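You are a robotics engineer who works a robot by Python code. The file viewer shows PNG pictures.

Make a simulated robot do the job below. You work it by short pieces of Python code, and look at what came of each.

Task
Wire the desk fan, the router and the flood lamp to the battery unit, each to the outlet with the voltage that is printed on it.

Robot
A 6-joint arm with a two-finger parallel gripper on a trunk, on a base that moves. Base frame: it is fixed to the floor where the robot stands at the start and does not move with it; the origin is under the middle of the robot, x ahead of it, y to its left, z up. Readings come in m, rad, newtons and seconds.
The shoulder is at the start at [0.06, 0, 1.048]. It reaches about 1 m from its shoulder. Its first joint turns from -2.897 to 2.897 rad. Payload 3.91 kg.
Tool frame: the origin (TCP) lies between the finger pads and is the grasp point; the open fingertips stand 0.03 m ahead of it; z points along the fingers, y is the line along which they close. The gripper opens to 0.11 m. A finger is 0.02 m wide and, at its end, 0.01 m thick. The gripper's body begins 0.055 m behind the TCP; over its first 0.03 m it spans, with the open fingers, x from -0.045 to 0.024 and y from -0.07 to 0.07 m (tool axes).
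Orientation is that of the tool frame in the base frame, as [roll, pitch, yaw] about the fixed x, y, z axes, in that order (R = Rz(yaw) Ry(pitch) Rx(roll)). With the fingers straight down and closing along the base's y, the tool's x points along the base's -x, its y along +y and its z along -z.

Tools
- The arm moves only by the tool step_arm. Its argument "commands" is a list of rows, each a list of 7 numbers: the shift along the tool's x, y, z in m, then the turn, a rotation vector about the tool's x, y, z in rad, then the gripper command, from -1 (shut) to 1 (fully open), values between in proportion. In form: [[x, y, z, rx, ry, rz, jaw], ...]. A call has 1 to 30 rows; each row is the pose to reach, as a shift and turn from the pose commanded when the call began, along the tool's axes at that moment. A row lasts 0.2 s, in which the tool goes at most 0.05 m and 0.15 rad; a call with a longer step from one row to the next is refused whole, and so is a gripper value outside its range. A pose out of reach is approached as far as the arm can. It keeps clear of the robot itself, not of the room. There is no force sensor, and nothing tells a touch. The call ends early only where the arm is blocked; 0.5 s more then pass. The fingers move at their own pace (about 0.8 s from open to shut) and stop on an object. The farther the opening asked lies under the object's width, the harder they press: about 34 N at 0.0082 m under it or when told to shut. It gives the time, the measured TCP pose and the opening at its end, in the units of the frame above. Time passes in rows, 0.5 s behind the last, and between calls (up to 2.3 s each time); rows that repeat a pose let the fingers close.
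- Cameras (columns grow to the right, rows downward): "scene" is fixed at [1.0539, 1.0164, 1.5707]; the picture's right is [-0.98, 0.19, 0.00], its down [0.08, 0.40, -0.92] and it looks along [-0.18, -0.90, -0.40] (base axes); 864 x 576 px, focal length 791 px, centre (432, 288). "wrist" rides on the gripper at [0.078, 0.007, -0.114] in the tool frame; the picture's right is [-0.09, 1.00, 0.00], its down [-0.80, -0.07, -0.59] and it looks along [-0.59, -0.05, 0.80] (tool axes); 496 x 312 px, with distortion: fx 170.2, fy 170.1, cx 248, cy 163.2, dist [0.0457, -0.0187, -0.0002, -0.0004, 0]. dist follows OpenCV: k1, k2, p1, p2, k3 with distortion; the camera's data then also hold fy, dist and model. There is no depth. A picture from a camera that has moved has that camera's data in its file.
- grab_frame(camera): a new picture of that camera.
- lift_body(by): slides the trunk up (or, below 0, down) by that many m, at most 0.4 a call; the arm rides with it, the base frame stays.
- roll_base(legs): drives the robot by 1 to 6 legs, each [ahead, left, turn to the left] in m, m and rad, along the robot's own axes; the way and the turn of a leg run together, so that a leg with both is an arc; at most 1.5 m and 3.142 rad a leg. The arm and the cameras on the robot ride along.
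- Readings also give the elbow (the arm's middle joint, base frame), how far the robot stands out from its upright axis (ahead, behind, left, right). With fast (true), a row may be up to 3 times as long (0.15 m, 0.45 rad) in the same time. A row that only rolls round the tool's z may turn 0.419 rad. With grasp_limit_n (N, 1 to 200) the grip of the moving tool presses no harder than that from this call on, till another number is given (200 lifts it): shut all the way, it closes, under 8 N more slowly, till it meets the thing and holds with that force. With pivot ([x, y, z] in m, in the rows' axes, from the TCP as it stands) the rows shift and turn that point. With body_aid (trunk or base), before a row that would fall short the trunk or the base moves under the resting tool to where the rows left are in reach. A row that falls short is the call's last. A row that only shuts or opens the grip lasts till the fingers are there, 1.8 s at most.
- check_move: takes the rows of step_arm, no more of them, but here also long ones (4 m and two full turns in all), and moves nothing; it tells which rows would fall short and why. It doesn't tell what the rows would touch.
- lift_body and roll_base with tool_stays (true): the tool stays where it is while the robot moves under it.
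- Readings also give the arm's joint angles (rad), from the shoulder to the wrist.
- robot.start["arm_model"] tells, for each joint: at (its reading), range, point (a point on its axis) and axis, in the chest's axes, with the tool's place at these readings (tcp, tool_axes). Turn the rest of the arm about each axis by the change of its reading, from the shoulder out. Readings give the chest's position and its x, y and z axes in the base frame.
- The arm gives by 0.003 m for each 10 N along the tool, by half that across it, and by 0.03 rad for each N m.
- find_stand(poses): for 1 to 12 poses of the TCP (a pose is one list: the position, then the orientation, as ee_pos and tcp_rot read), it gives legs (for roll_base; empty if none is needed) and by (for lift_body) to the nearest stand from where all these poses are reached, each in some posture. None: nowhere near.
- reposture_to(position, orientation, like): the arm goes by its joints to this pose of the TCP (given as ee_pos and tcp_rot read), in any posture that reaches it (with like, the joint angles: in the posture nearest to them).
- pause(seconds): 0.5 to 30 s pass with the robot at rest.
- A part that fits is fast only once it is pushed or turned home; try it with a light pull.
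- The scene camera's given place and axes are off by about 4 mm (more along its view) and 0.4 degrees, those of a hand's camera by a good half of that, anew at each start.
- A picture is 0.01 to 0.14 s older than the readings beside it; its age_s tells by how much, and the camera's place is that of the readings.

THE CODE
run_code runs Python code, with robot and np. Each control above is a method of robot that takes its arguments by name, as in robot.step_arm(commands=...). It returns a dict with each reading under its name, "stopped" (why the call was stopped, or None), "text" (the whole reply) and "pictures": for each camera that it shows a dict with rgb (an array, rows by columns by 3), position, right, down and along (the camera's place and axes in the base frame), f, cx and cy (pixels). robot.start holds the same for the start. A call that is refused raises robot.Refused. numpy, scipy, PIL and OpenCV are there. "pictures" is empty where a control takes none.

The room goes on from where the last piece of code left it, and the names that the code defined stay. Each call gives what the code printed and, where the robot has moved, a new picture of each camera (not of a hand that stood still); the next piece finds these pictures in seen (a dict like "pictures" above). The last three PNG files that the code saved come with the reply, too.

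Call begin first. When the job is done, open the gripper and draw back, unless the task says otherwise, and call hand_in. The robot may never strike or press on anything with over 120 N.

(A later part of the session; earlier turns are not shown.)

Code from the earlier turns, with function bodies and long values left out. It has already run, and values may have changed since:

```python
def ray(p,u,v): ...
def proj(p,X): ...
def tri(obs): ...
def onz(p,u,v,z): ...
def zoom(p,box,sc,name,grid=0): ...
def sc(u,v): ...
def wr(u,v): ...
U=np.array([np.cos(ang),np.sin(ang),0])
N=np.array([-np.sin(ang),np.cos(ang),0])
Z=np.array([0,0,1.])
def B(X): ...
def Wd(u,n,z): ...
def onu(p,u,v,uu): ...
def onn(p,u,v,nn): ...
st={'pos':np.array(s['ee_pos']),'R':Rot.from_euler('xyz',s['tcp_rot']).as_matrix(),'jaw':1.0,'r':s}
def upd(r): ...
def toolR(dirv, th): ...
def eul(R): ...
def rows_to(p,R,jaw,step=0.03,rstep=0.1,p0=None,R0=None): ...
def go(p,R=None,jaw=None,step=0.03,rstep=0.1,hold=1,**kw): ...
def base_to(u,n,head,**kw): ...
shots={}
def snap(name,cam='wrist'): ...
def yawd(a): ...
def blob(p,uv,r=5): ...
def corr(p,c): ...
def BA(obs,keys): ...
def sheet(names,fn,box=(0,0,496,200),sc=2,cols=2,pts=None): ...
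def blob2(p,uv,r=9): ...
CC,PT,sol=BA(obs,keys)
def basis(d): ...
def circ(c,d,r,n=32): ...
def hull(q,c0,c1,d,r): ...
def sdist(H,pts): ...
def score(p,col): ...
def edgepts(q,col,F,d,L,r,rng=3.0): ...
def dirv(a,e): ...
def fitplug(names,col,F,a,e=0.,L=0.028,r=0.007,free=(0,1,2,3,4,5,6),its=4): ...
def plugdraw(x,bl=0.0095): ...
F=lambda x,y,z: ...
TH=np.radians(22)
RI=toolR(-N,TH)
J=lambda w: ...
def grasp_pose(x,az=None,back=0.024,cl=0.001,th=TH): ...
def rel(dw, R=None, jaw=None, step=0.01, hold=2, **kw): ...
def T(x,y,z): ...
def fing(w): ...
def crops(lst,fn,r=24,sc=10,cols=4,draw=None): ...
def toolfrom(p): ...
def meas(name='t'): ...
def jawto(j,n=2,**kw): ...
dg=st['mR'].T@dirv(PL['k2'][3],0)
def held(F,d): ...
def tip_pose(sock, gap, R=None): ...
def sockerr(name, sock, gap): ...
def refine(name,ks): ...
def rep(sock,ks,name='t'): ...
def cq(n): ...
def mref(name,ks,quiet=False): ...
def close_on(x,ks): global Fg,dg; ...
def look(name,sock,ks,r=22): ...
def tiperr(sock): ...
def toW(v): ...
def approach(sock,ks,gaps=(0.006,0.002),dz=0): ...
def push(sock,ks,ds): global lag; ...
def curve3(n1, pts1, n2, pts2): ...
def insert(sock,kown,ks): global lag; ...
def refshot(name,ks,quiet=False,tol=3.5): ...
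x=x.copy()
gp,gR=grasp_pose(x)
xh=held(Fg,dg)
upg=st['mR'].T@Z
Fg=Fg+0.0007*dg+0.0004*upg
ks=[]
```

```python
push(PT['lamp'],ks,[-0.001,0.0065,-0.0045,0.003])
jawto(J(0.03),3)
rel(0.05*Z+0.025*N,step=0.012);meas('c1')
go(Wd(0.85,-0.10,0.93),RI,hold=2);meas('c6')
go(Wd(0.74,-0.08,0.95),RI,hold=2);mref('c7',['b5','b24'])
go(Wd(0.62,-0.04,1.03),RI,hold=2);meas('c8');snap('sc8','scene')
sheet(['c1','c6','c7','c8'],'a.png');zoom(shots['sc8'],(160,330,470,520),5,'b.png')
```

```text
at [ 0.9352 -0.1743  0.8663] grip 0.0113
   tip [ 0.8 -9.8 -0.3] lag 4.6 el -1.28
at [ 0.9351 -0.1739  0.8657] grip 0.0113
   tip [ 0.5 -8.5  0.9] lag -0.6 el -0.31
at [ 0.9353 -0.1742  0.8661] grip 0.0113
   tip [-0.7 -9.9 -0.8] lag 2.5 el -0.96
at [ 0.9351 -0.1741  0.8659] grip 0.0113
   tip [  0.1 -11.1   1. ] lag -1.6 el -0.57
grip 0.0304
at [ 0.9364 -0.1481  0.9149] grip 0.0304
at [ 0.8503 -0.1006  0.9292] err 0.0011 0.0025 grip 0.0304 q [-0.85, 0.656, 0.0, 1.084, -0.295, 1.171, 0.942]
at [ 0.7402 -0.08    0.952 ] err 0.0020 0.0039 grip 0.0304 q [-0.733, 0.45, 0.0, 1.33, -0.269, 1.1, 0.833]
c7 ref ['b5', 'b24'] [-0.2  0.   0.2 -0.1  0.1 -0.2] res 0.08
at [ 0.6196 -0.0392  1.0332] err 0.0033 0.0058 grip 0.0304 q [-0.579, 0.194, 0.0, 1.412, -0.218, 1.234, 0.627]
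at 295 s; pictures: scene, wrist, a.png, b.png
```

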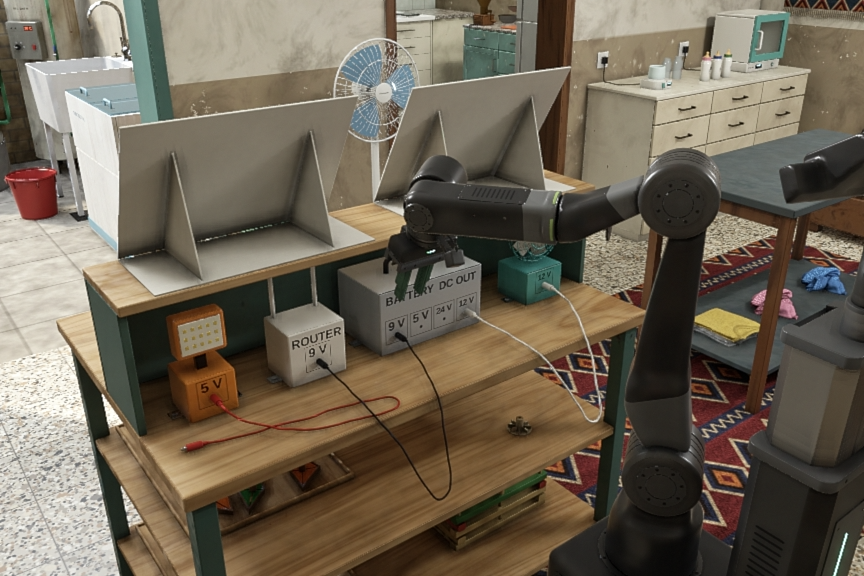

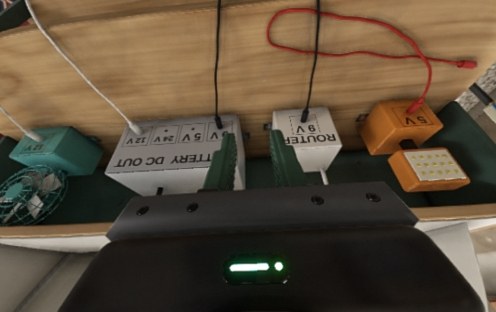

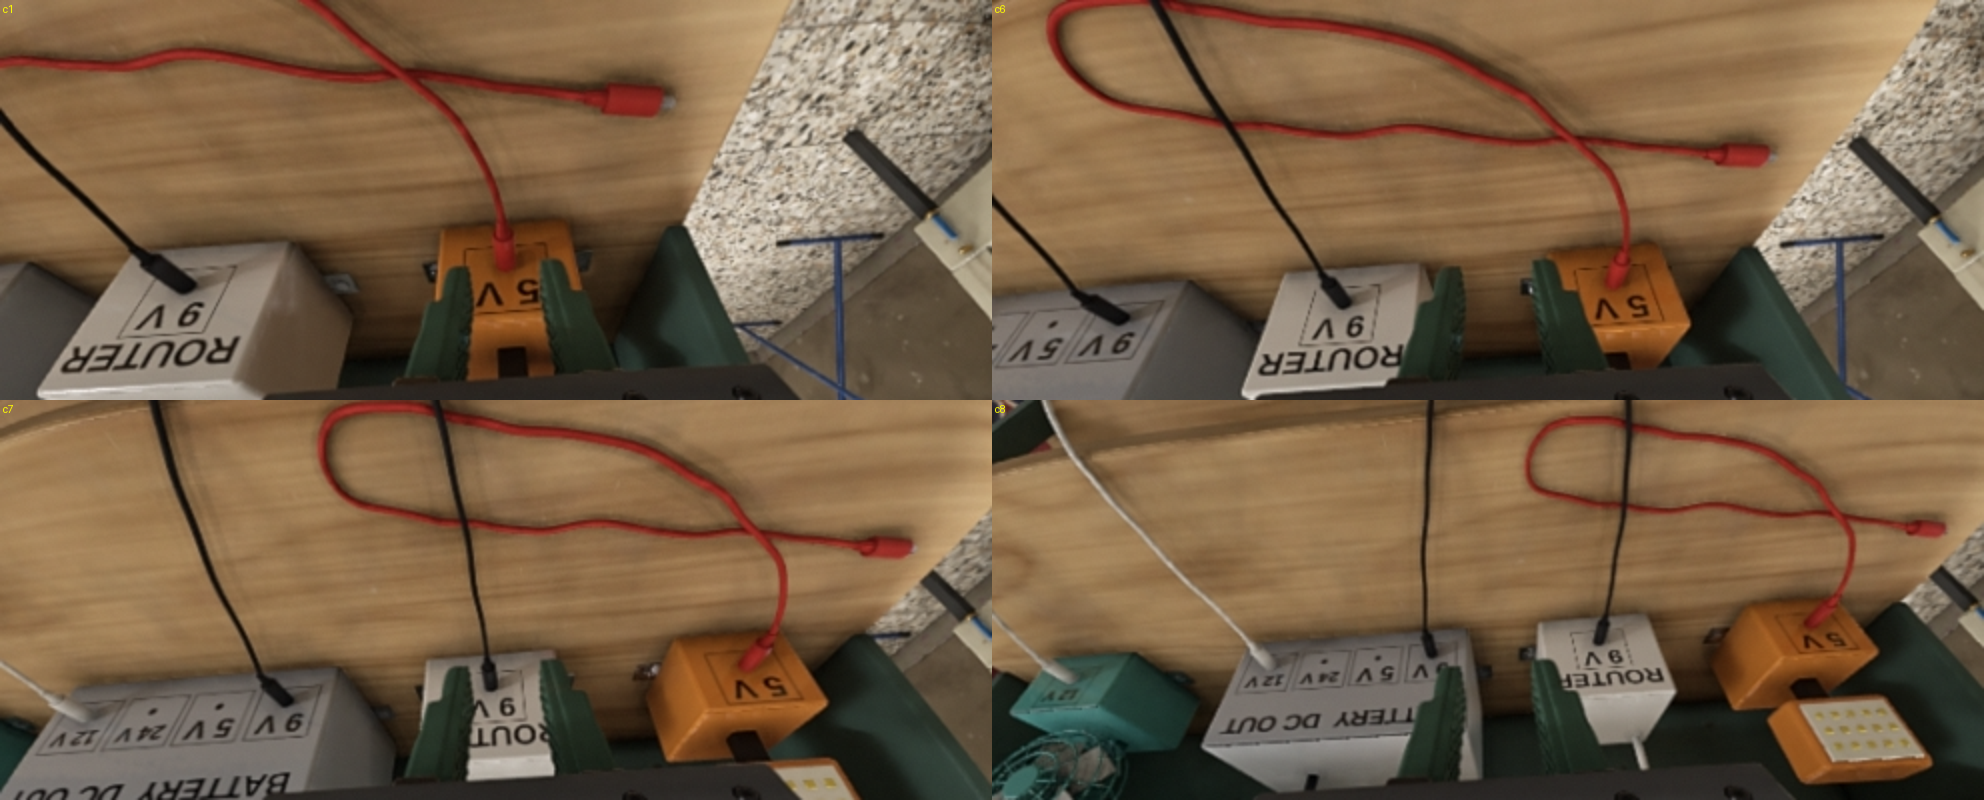

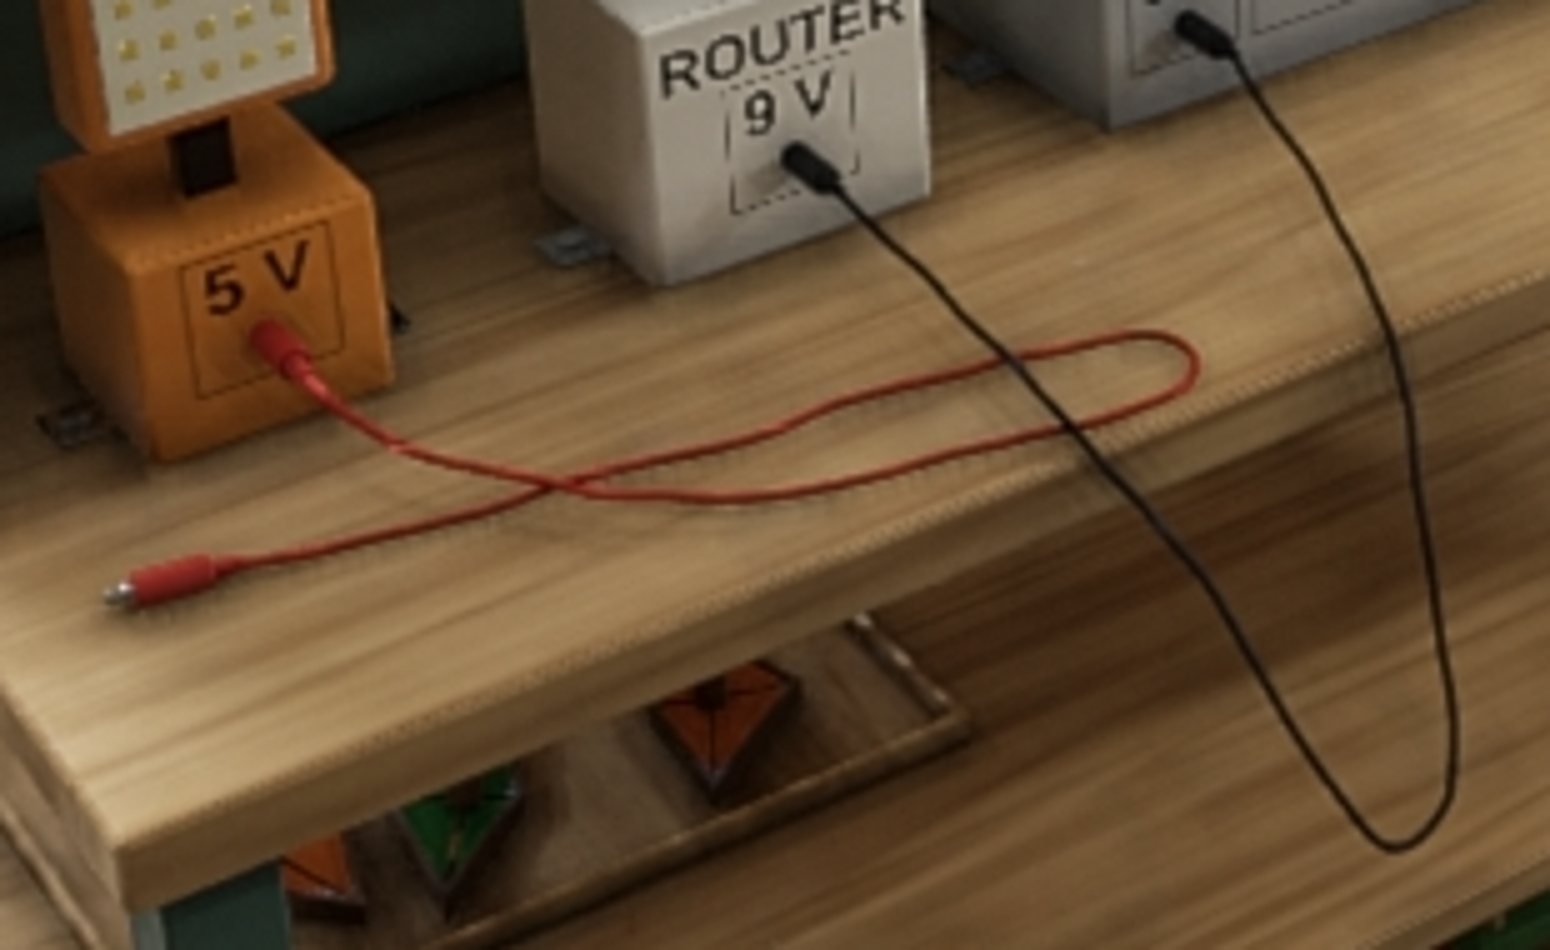

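```python
for n,l in [('c6',[(1120,105),(1220,123),(1340,133),(1410,129),(1470,137),(1530,142),(1620,145),(1700,153)]),('c7',[(380,510),(470,523),(545,530),(595,523),(650,530),(710,534),(800,538)])]:
    for u,v in l:
        u=(u-992 if u>992 else u)/2;v=(v-400 if v>400 else v)/2
        print(n,B(onz(cq(n),u,v,0.802)))
c6p=[((u-992)/2,v/2) for u,v in [(1626,220),(1610,172),(1575,138),(1520,97),(1460,62),(1400,38)]]
c7p=[(u/2,(v-400)/2) for u,v in [(775,632),(783,590),(775,555),(750,525),(715,490),(660,457),(600,438),(520,428)]]
cv=curve3('c6',c6p,'c7',c7p)
```

```text
c6 [ 0.6633 -0.0656  0.802 ]
c6 [ 0.7065 -0.0791  0.802 ]
c6 [ 0.7673 -0.0899  0.802 ]
c6 [ 0.8068 -0.0914  0.802 ]
c6 [ 0.8397 -0.0991  0.802 ]
c6 [ 0.8745 -0.1056  0.802 ]
c6 [ 0.9284 -0.1135  0.802 ]
c6 [ 0.9792 -0.1245  0.802 ]
c7 [ 0.6727 -0.0707  0.802 ]
c7 [ 0.7248 -0.083   0.802 ]
c7 [ 0.7714 -0.0919  0.802 ]
c7 [ 0.8026 -0.091   0.802 ]
c7 [ 0.8386 -0.0993  0.802 ]
c7 [ 0.8785 -0.1064  0.802 ]
c7 [ 0.9399 -0.1159  0.802 ]
[ 0.9346 -0.1479  0.8285] 0.0
[ 0.9209 -0.1201  0.8168] 0.0001
[ 0.8984 -0.1005  0.8116] 0.0
[ 0.8681 -0.0783  0.8081] 0.0
[ 0.8393 -0.0646  0.7977] 0.0
[ 0.812  -0.0544  0.7946] 0.0006
at 295 s; pictures: none, as the robot has not moved
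```

```python
def pinch(u,n,azd,w=0.02):
    d=dirv(np.radians(azd),0);Rc=toolR(d,np.radians(9));C=Wd(u,n,0.7997)-d*0.006;c=C-Rc@np.array([0.01,0,0.03])
    go(c+0.06*Z,Rc,jaw=J(w));meas()
    go(c+0.012*Z,Rc,step=0.012,hold=2);e=st['mpos'][2];meas('g2')
    crops([('g2',C)],'a.png',r=45,sc=6,cols=1,draw=fing(w)+[[Wd(u,n,0.802)]])
    rel((c[2]-(e+st['mpos'][2])/2)*Z,step=0.003,hold=1)
    return jawto(-1,4,grasp_limit_n=12)
go(Wd(0.82,-0.09,0.95),RI)
r=pinch(0.85,-0.101,-10)
if r['grip_width']>0.002:
    rel(0.003*Z,step=0.004,hold=0)
    rel(toW([-0.09,-0.008,0.0]),step=0.008);meas('c1');snap('sb','scene')
    sheet(['sb'],'b.png',box=(160,330,470,520),sc=4,cols=1)
```

```text
at [ 0.8204 -0.0898  0.9488] err 0.0013 0.0042 grip 0.0304 q [-0.831, 0.579, 0.0, 1.152, -0.291, 1.173, 0.92]
at [ 0.8489 -0.099   0.8914] err 0.0020 0.0062 grip 0.0205 q [-0.73, 0.744, 0.0, 0.939, 0.117, 1.351, -0.681]
at [ 0.8484 -0.1012  0.8435] err 0.0010 0.0055 grip 0.0205 q [-0.73, 0.784, 0.0, 1.007, 0.12, 1.241, -0.693]
at [ 0.8491 -0.1004  0.8304] grip 0.0205
grip 0.0035
at [ 0.8501 -0.1013  0.834 ] grip 0.0035
at [ 0.7592 -0.1078  0.8329] grip 0.0035
at 310 s; pictures: scene, wrist, a.png, b.png
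```

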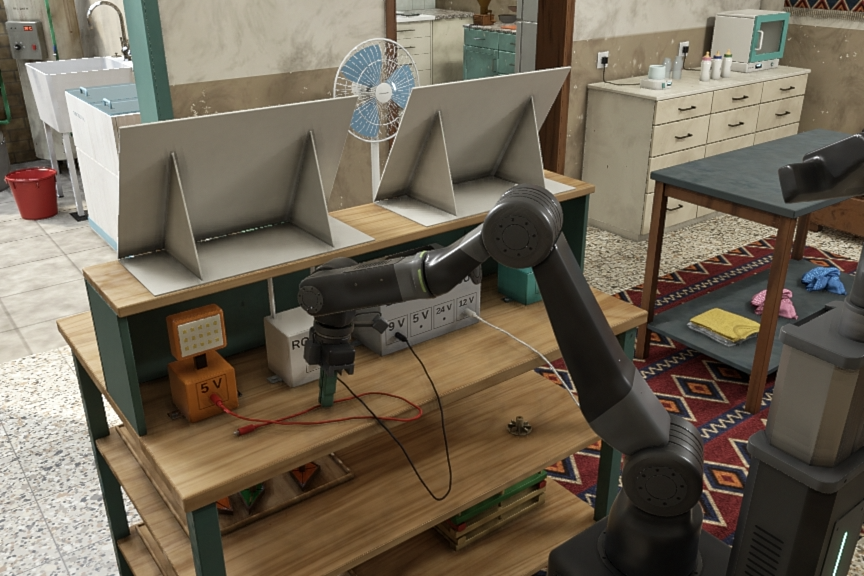

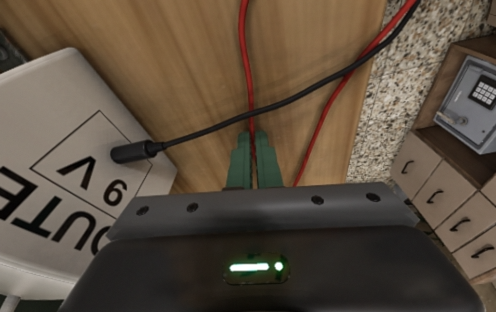

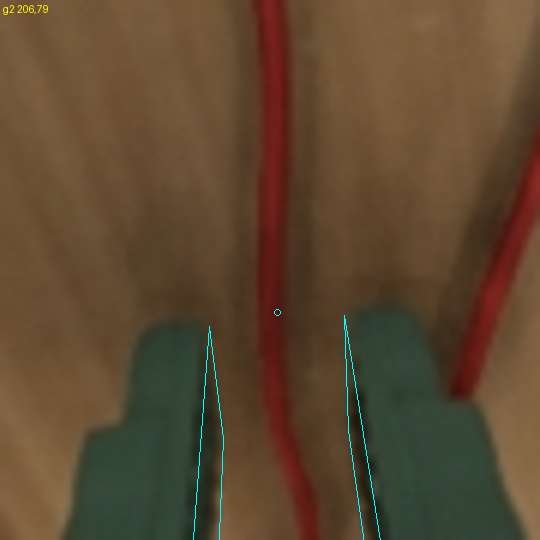

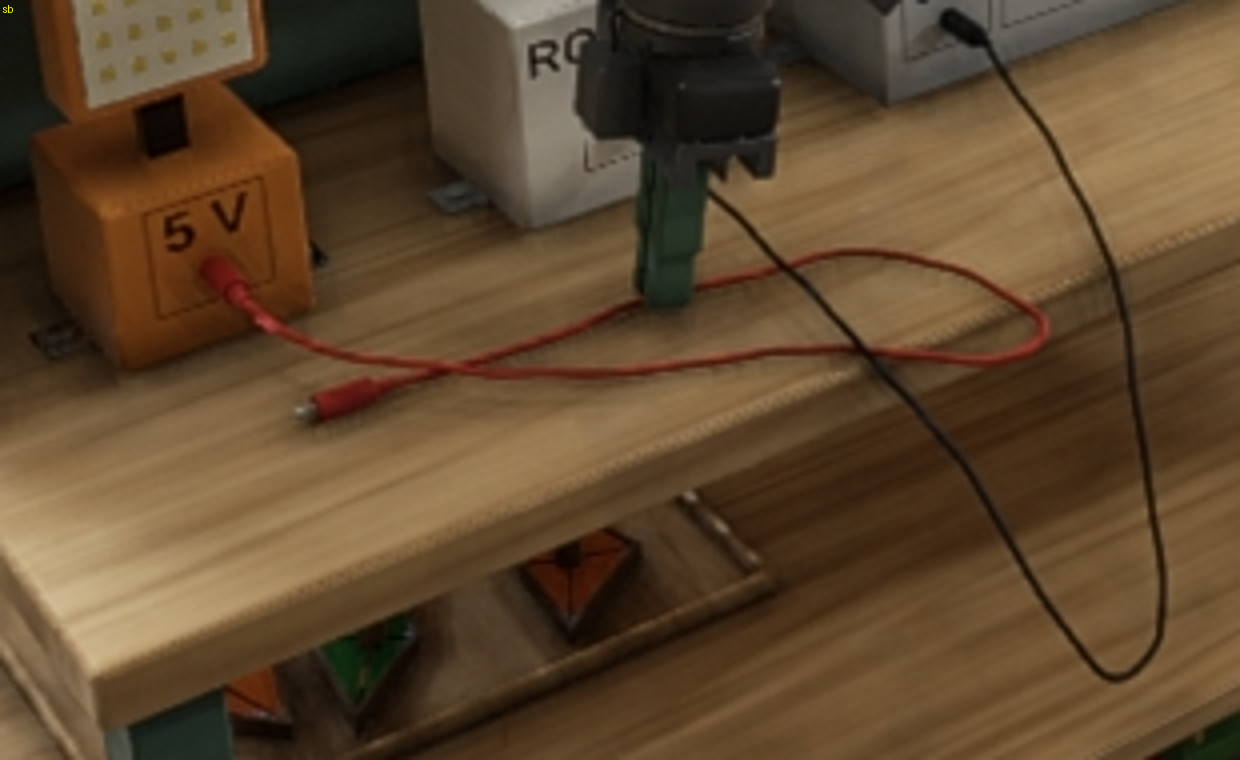

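```python
rel(-0.0025*Z,step=0.003,hold=1)
jawto(J(0.008),3,grasp_limit_n=200);jawto(J(0.02),3)
rel(0.07*Z+0.01*U,step=0.012)
go(Wd(0.85,-0.12,0.915),RI,hold=2);meas('c6')
go(Wd(0.77,-0.12,0.915),RI,hold=2);meas('c7');snap('sb','scene')
sheet(['c6','c7'],'a.png',sc=3,cols=1)
```

```text
at [ 0.7605 -0.1088  0.8316] grip 0.0035
grip 0.0087
grip 0.02
at [ 0.7696 -0.1083  0.9001] grip 0.02
at [ 0.8503 -0.1209  0.9152] err 0.0009 0.0037 grip 0.02 q [-0.827, 0.703, 0.0, 1.045, -0.295, 1.159, 0.923]
at [ 0.7686 -0.1191  0.916 ] err 0.0020 0.0027 grip 0.02 q [-0.726, 0.585, 0.0, 1.239, -0.279, 1.059, 0.84]
at 319 s; pictures: scene, wrist, a.png
```

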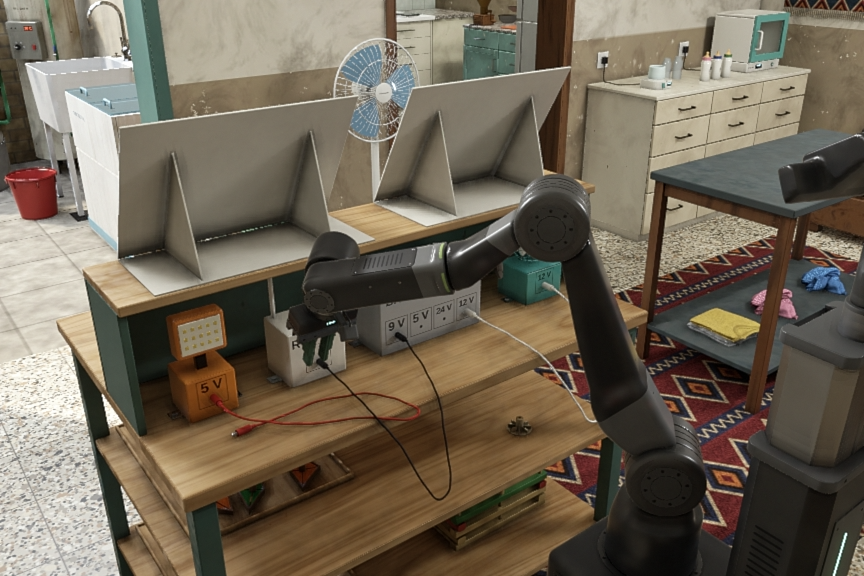

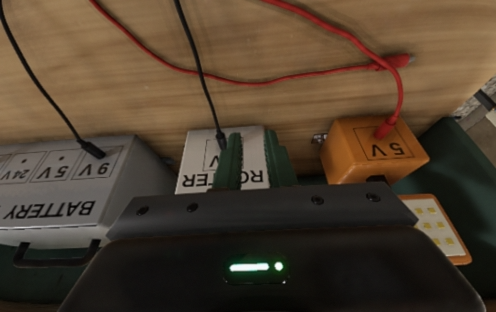

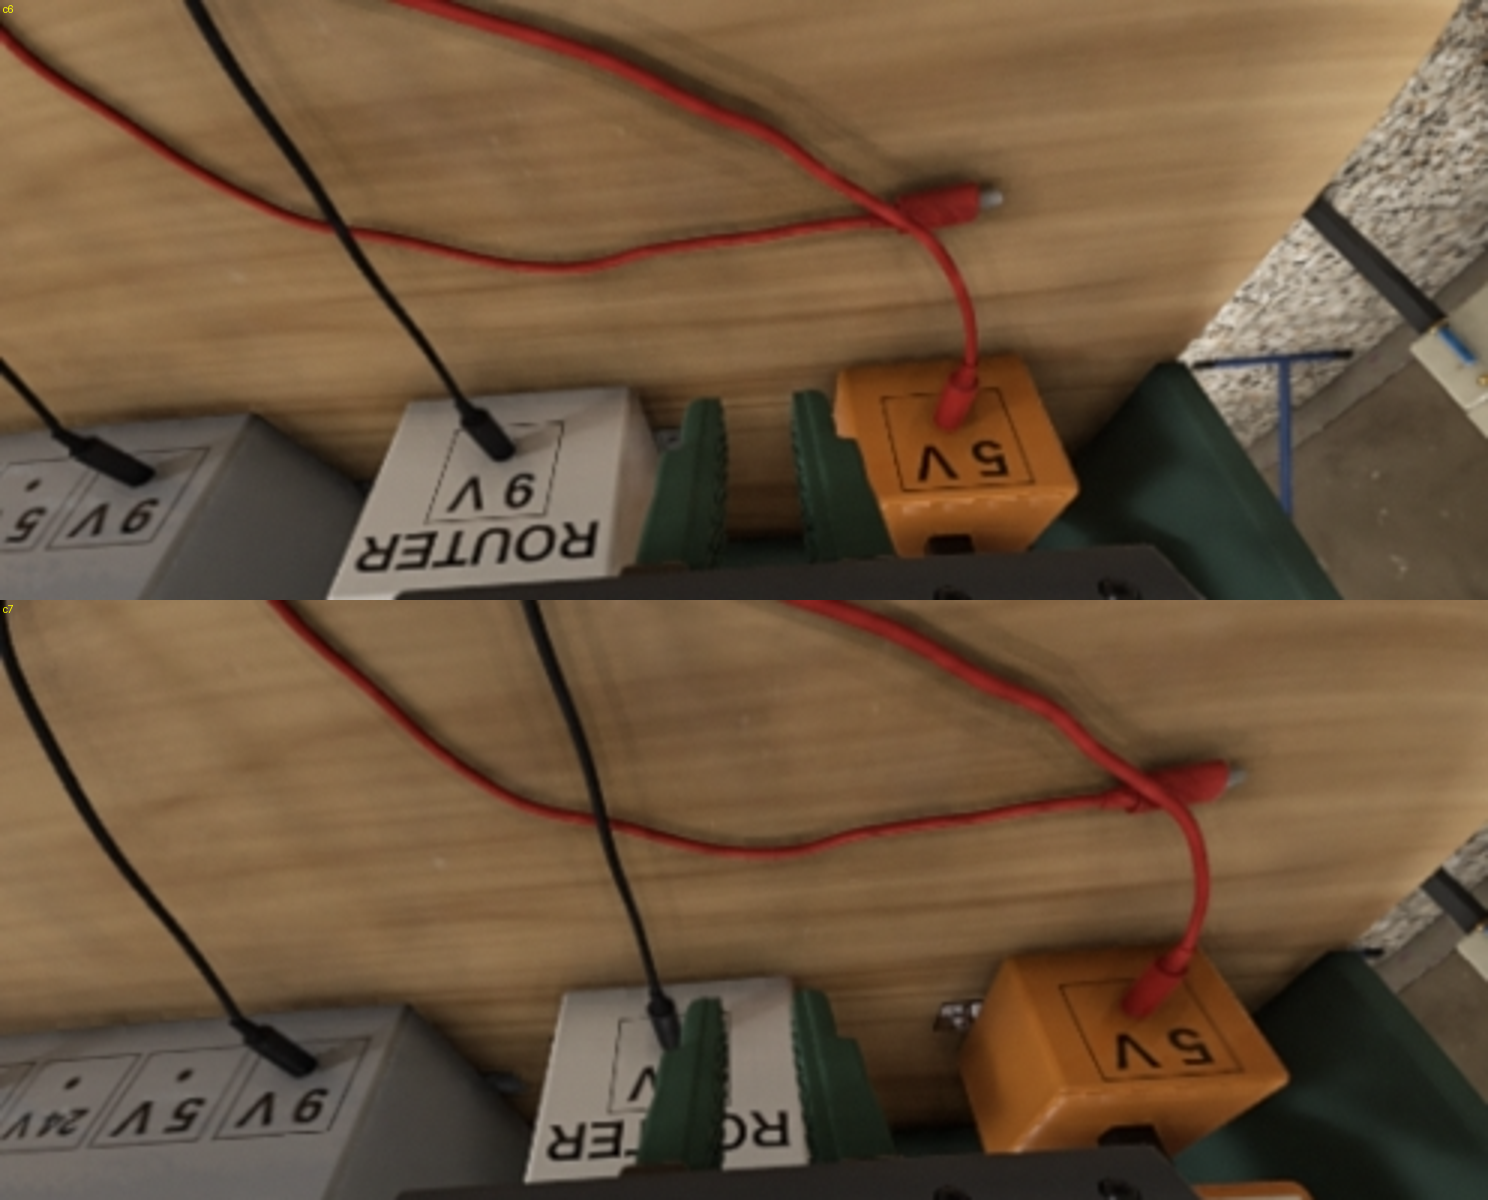

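```python
P=np.array([B(onz(cq('c6'),u/3,v/3,0.802)) for u,v in [(560,268),(620,258),(680,246),(740,238),(800,229),(850,222)]]);print(P)
print(B(onz(cq('c6'),978/3,201/3,0.805)))
cv=curve3('c6',[(u/3,v/3) for u,v in [(930,243),(880,210),(820,170),(760,130),(690,100),(620,67)]],'c7',[(u/3,(v-600)/3) for u,v in [(1203,880),(1185,820),(1140,783),(1095,750),(1050,712),(990,683),(900,637),(830,610)]])
```

```text
[[ 0.7772 -0.1309  0.802 ]
 [ 0.8019 -0.1289  0.802 ]
 [ 0.8261 -0.1262  0.802 ]
 [ 0.8494 -0.1253  0.802 ]
 [ 0.8722 -0.1242  0.802 ]
 [ 0.8907 -0.1235  0.802 ]]
[ 0.9348 -0.119   0.805 ]
[ 0.9142 -0.1197  0.8248] 0.0
[ 0.8962 -0.108   0.8221] 0.0
[ 0.877  -0.0973  0.8152] 0.0
[ 0.8588 -0.087   0.8092] 0.0
[ 0.8386 -0.0783  0.8066] 0.0
[ 0.8194 -0.0704  0.8017] 0.0
at 319 s; pictures: none, as the robot has not moved
```

```python
go(Wd(0.84,-0.115,0.915),toolR(yawd(50),np.radians(14)))
r=pinch(0.85,-0.1253,0)
if r['grip_width']>0.002:
    rel(0.003*Z,step=0.004,hold=0)
    rel(toW([-0.092,0.0,0.0]),step=0.008);snap('sa','scene')
    rel(-0.0025*Z,step=0.003,hold=1)
    jawto(J(0.008),3,grasp_limit_n=200);jawto(J(0.02),3)
    rel(0.07*Z+0.01*U+0.005*N,step=0.012)
    go(Wd(0.87,-0.125,0.90),RI,hold=2);meas('c6')
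    go(Wd(0.78,-0.12,0.91),RI,hold=2);meas('c7');snap('sb','scene')
    sheet(['c6','c7'],'b.png',sc=3,cols=1)
```

```text
at [ 0.8399 -0.1152  0.9163] err 0.0013 0.0061 grip 0.02 q [-0.724, 0.693, 0.0, 0.976, 0.051, 1.248, -0.157]
at [ 0.8477 -0.1244  0.891 ] err 0.0018 0.0047 grip 0.02 q [-0.698, 0.803, 0.0, 0.834, 0.134, 1.412, -0.874]
at [ 0.8477 -0.1246  0.8431] err 0.0017 0.0043 grip 0.02 q [-0.696, 0.834, 0.0, 0.915, 0.138, 1.304, -0.899]
at [ 0.8474 -0.1251  0.8316] grip 0.02
grip 0.0034
at [ 0.8482 -0.1248  0.8344] grip 0.0034
at [ 0.7572 -0.1255  0.8348] grip 0.0034
at [ 0.756  -0.1242  0.8326] grip 0.0034
grip 0.0086
grip 0.0194
at [ 0.7658 -0.1205  0.9004] grip 0.0194
at [ 0.8711 -0.1241  0.9007] err 0.0015 0.0021 grip 0.0194 q [-0.845, 0.747, 0.0, 1.012, -0.3, 1.152, 0.946]
at [ 0.778  -0.1211  0.909 ] err 0.0025 0.0039 grip 0.0194 q [-0.737, 0.602, 0.0, 1.234, -0.284, 1.045, 0.855]
at 342 s; pictures: scene, wrist, a.png, b.png
```

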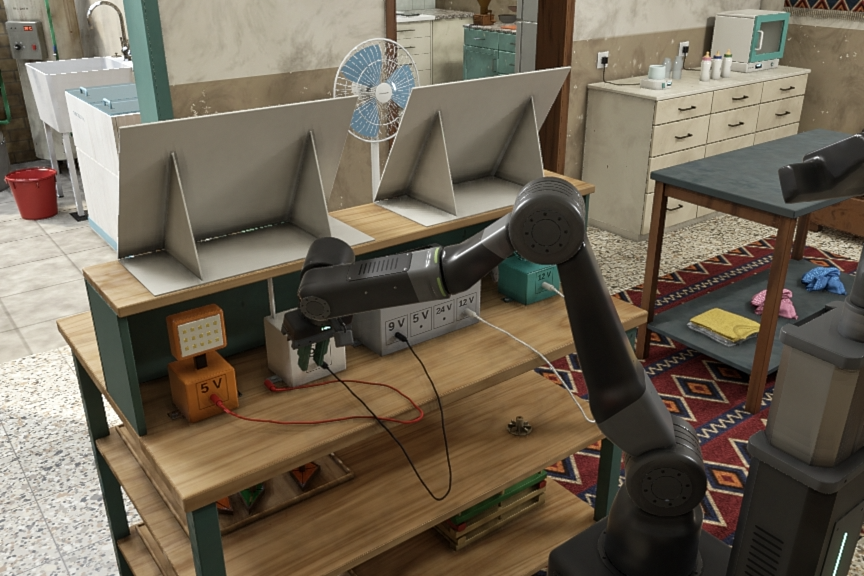

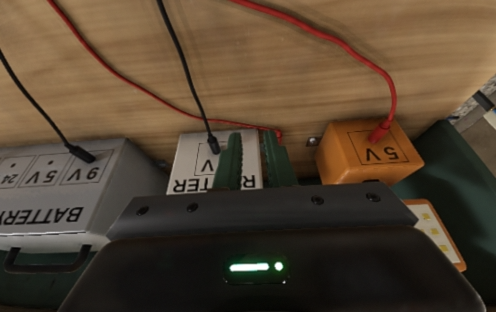

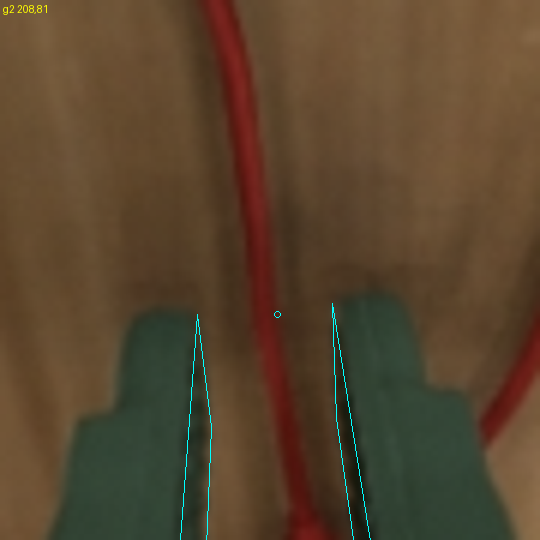

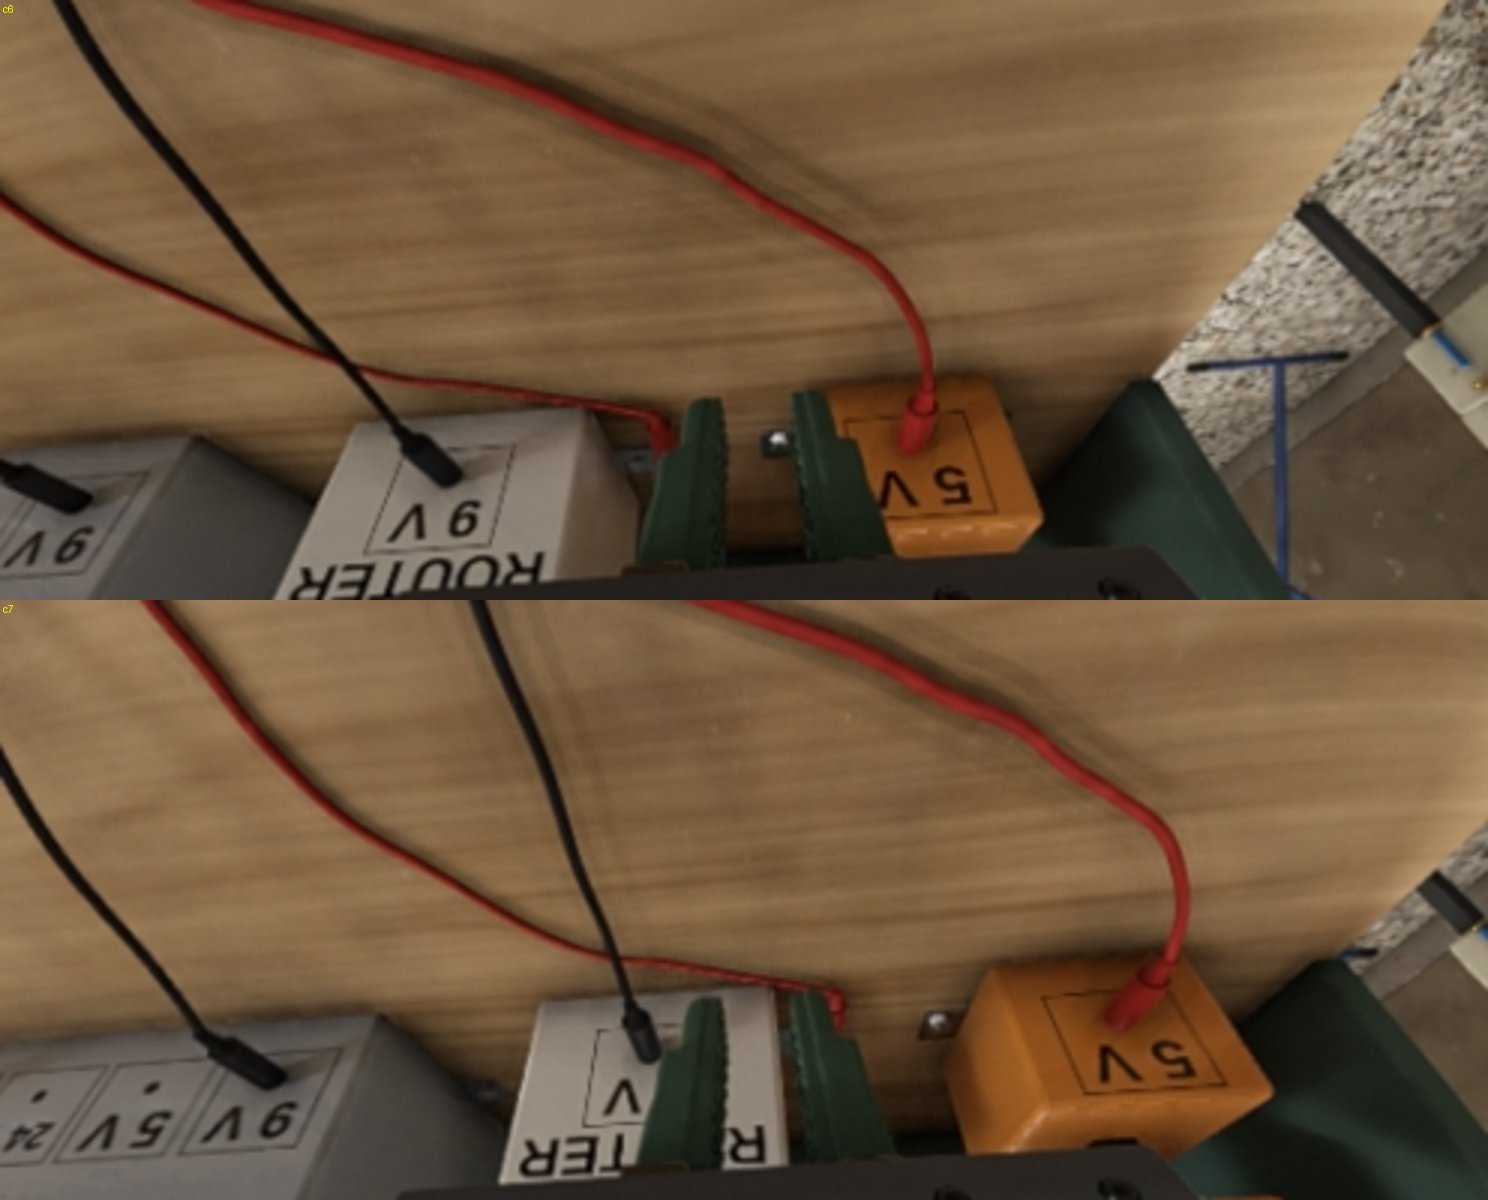

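```python
P=np.array([B(onz(cq('c7'),u/3,(v-600)/3,0.802)) for u,v in [(160,612),(215,680),(270,750),(345,815),(420,868),(500,915),(580,953),(700,970),(835,996)]]);print(P)
P=np.array([B(onz(cq('c6'),u/3,v/3,0.802)) for u,v in [(5,200),(80,250),(170,295),(260,332),(400,380),(650,416)]]);print(P)
go(Wd(0.63,-0.06,0.96),RI,hold=2);mref('c8',['b24']);snap('sb','scene')
sheet(['c8'],'a.png',sc=3,cols=1);zoom(shots['sb'],(160,330,470,520),4,'b.png')
```

```text
[[ 0.6347 -0.0455  0.802 ]
 [ 0.6355 -0.0613  0.802 ]
 [ 0.6356 -0.0797  0.802 ]
 [ 0.6431 -0.1009  0.802 ]
 [ 0.6555 -0.1223  0.802 ]
 [ 0.6743 -0.1458  0.802 ]
 [ 0.6994 -0.1694  0.802 ]
 [ 0.7518 -0.1858  0.802 ]
 [ 0.8181 -0.2121  0.802 ]]
[[ 0.6386 -0.0812  0.802 ]
 [ 0.644  -0.1008  0.802 ]
 [ 0.6563 -0.1211  0.802 ]
 [ 0.6736 -0.1408  0.802 ]
 [ 0.71   -0.1722  0.802 ]
 [ 0.8155 -0.2098  0.802 ]]
at [ 0.6271 -0.0613  0.9599] err 0.0032 0.0045 grip 0.0194 q [-0.567, 0.283, 0.0, 1.518, -0.227, 1.037, 0.658]
c8 ref ['b24'] [ 0.3  0.  -0.2  0.1 -0.2  0.2] res 0.06
at 344 s; pictures: scene, wrist, a.png, b.png
```

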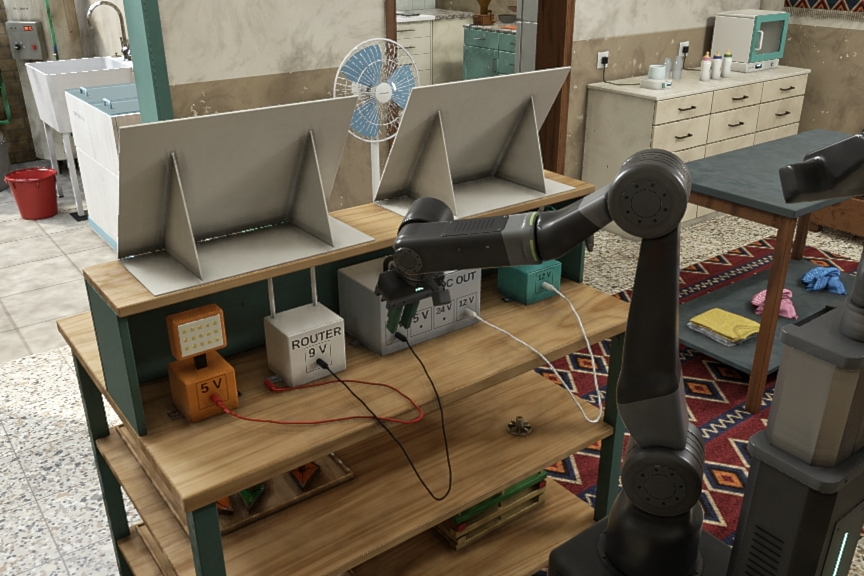

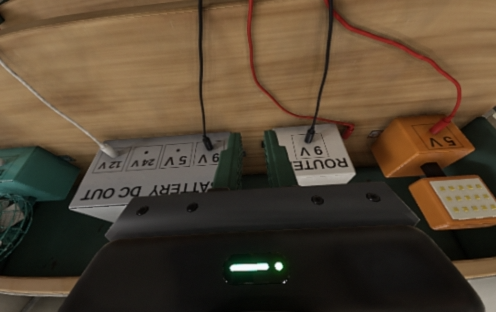

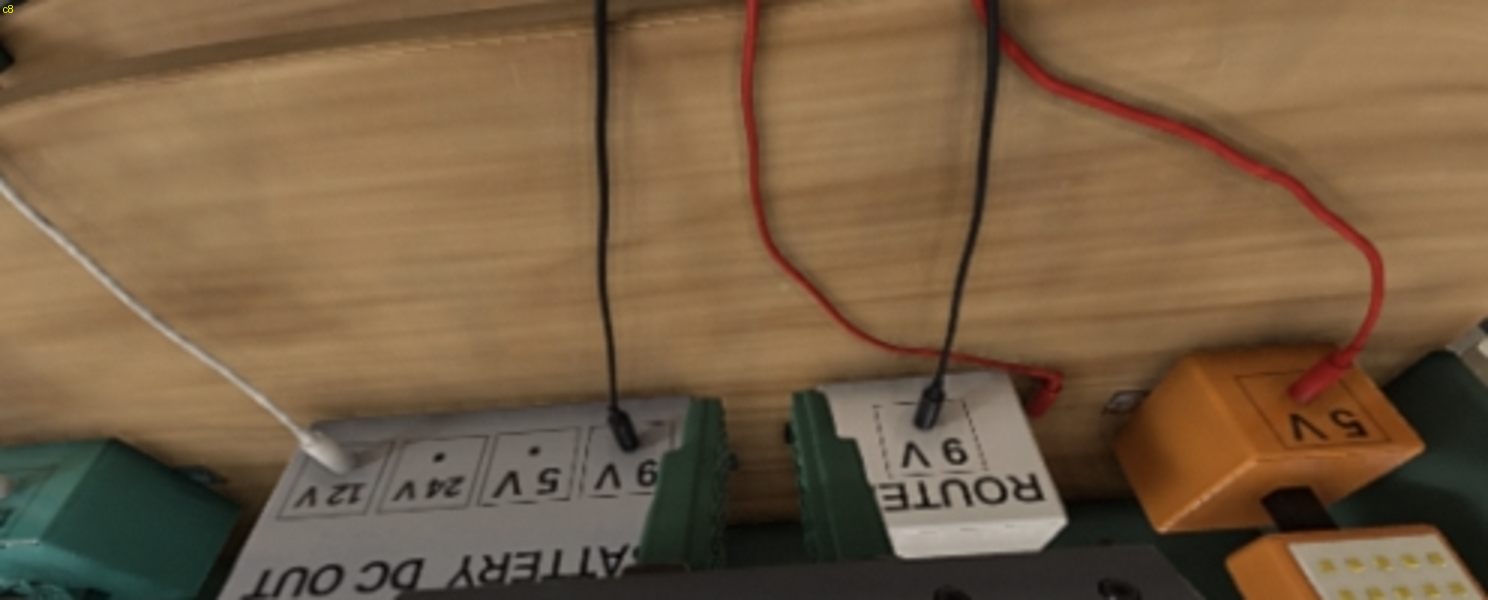

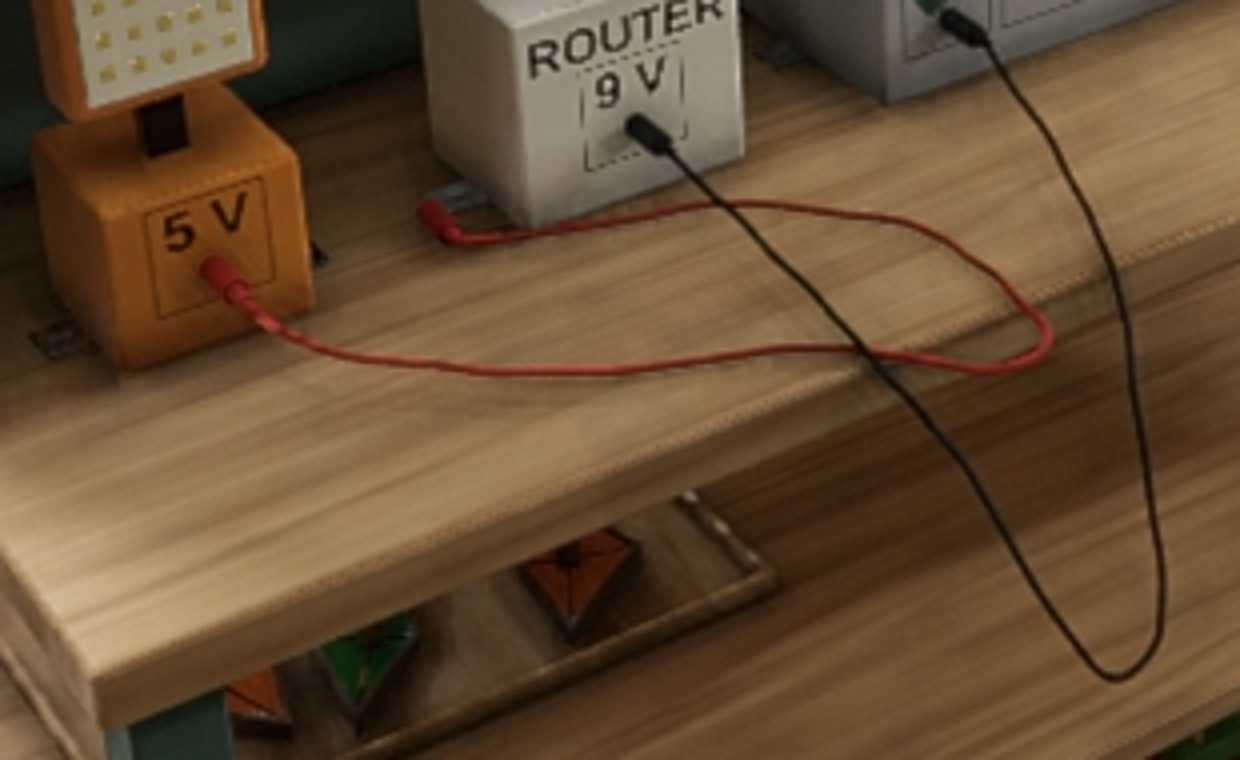

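```python
r=pinch(0.666,-0.134,-51)
if r['grip_width']>0.002:
    rel(0.003*Z,step=0.004,hold=0)
    go(st['mpos']+toW([-0.035,0.115,0.0]),toolR(dirv(np.radians(-70),0),np.radians(9)),step=0.008);snap('sa','scene');meas('c1')
    zoom(shots['sa'],(160,330,470,520),4,'b.png')
```

```text
at [ 0.6662 -0.1318  0.8916] err 0.0019 0.0068 grip 0.0194 q [-0.473, 0.586, 0.0, 1.213, 0.044, 1.21, -0.209]
at [ 0.6647 -0.1331  0.843 ] err 0.0008 0.0075 grip 0.0194 q [-0.468, 0.632, 0.0, 1.285, 0.051, 1.084, -0.229]
at [ 0.6649 -0.1335  0.83  ] grip 0.0193
grip 0.0032
at [ 0.6648 -0.1357  0.8329] grip 0.0032
at [ 0.6299 -0.019   0.8313] err 0.0023 0.0092 grip 0.0032 q [-0.548, 0.401, 0.0, 1.686, -0.028, 0.908, 0.222]
at 356 s; pictures: scene, wrist, a.png, b.png
```

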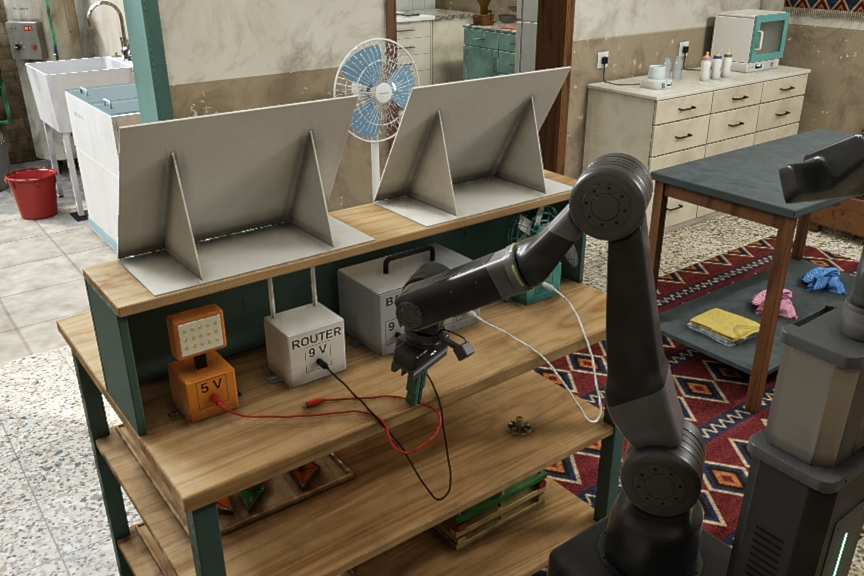

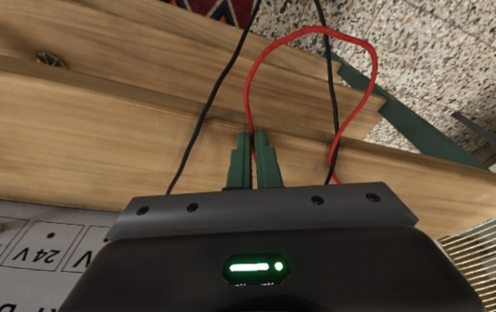

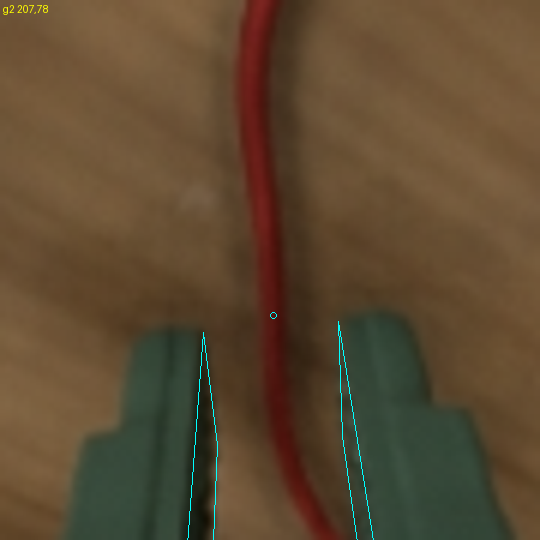

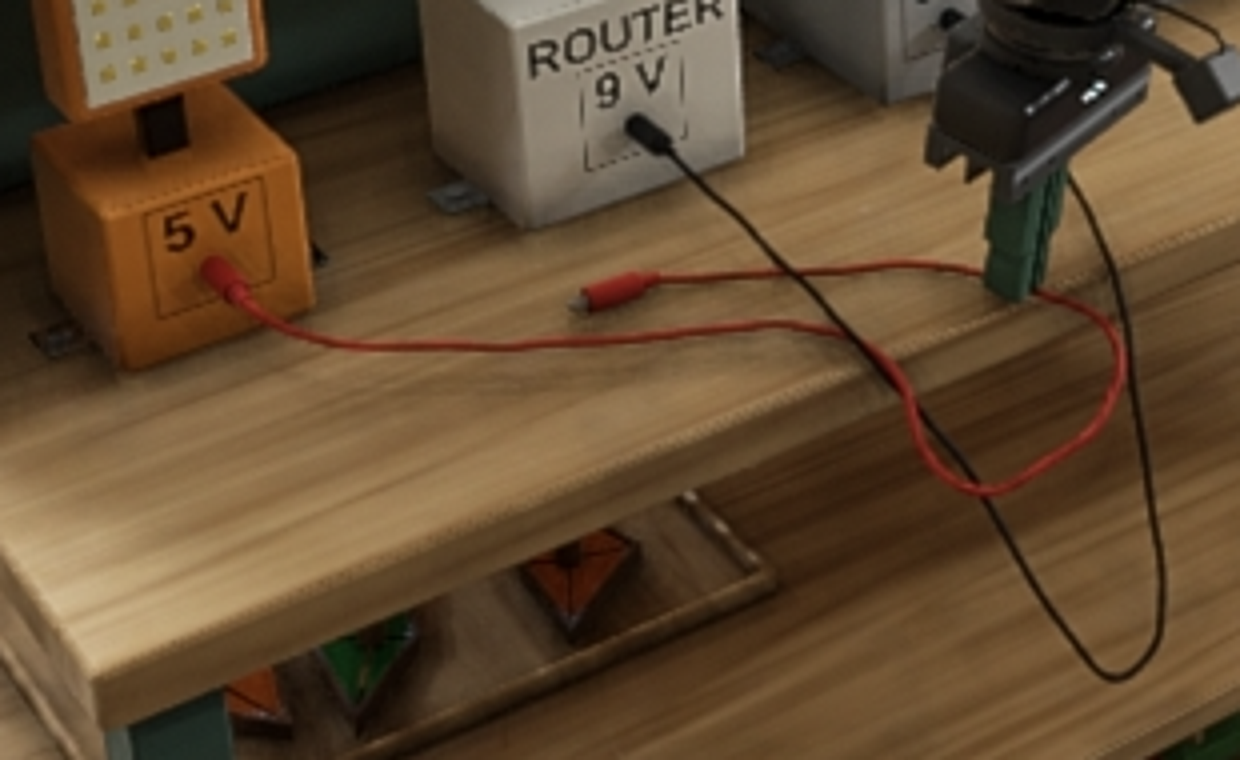

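```python
go(Wd(0.615,-0.022,0.8335),toolR(dirv(np.radians(-95),0),np.radians(9)),step=0.005,rstep=0.05);snap('sa','scene')
jawto(J(0.008),4,grasp_limit_n=200);jawto(J(0.02),3)
rel(0.08*Z,step=0.012)
go(Wd(0.68,-0.10,0.92),RI,hold=2);mref('c6',['b24'])
go(Wd(0.60,-0.10,0.92),RI,hold=2);mref('c7',['b24']);snap('sb','scene')
sheet(['c6','c7'],'a.png',sc=3,cols=1);sheet(['sa','sb'],'b.png',box=(190,330,470,520),sc=3)
```

```text
at [ 0.6143 -0.0226  0.8332] err 0.0010 0.0053 grip 0.0032 q [-0.541, 0.408, 0.0, 1.686, -0.098, 0.941, 0.688]
grip 0.0072
grip 0.0201
at [ 0.6144 -0.0239  0.9128] grip 0.0201
at [ 0.6797 -0.0988  0.9196] err 0.0013 0.0030 grip 0.0201 q [-0.614, 0.44, 0.0, 1.436, -0.255, 0.977, 0.735]
c6 ref ['b24'] [-1.3  0.4  0.3 -0.   0.5 -1. ] res 0.15
at [ 0.5993 -0.1     0.9176] err 0.0025 0.0027 grip 0.0201 q [-0.464, 0.375, 0.0, 1.522, -0.204, 0.93, 0.567]
c7 ref ['b24'] [ 0.3 -0.3  0.5 -0.4 -0.   0.2] res 0.1
at 365 s; pictures: scene, wrist, a.png, b.png
```

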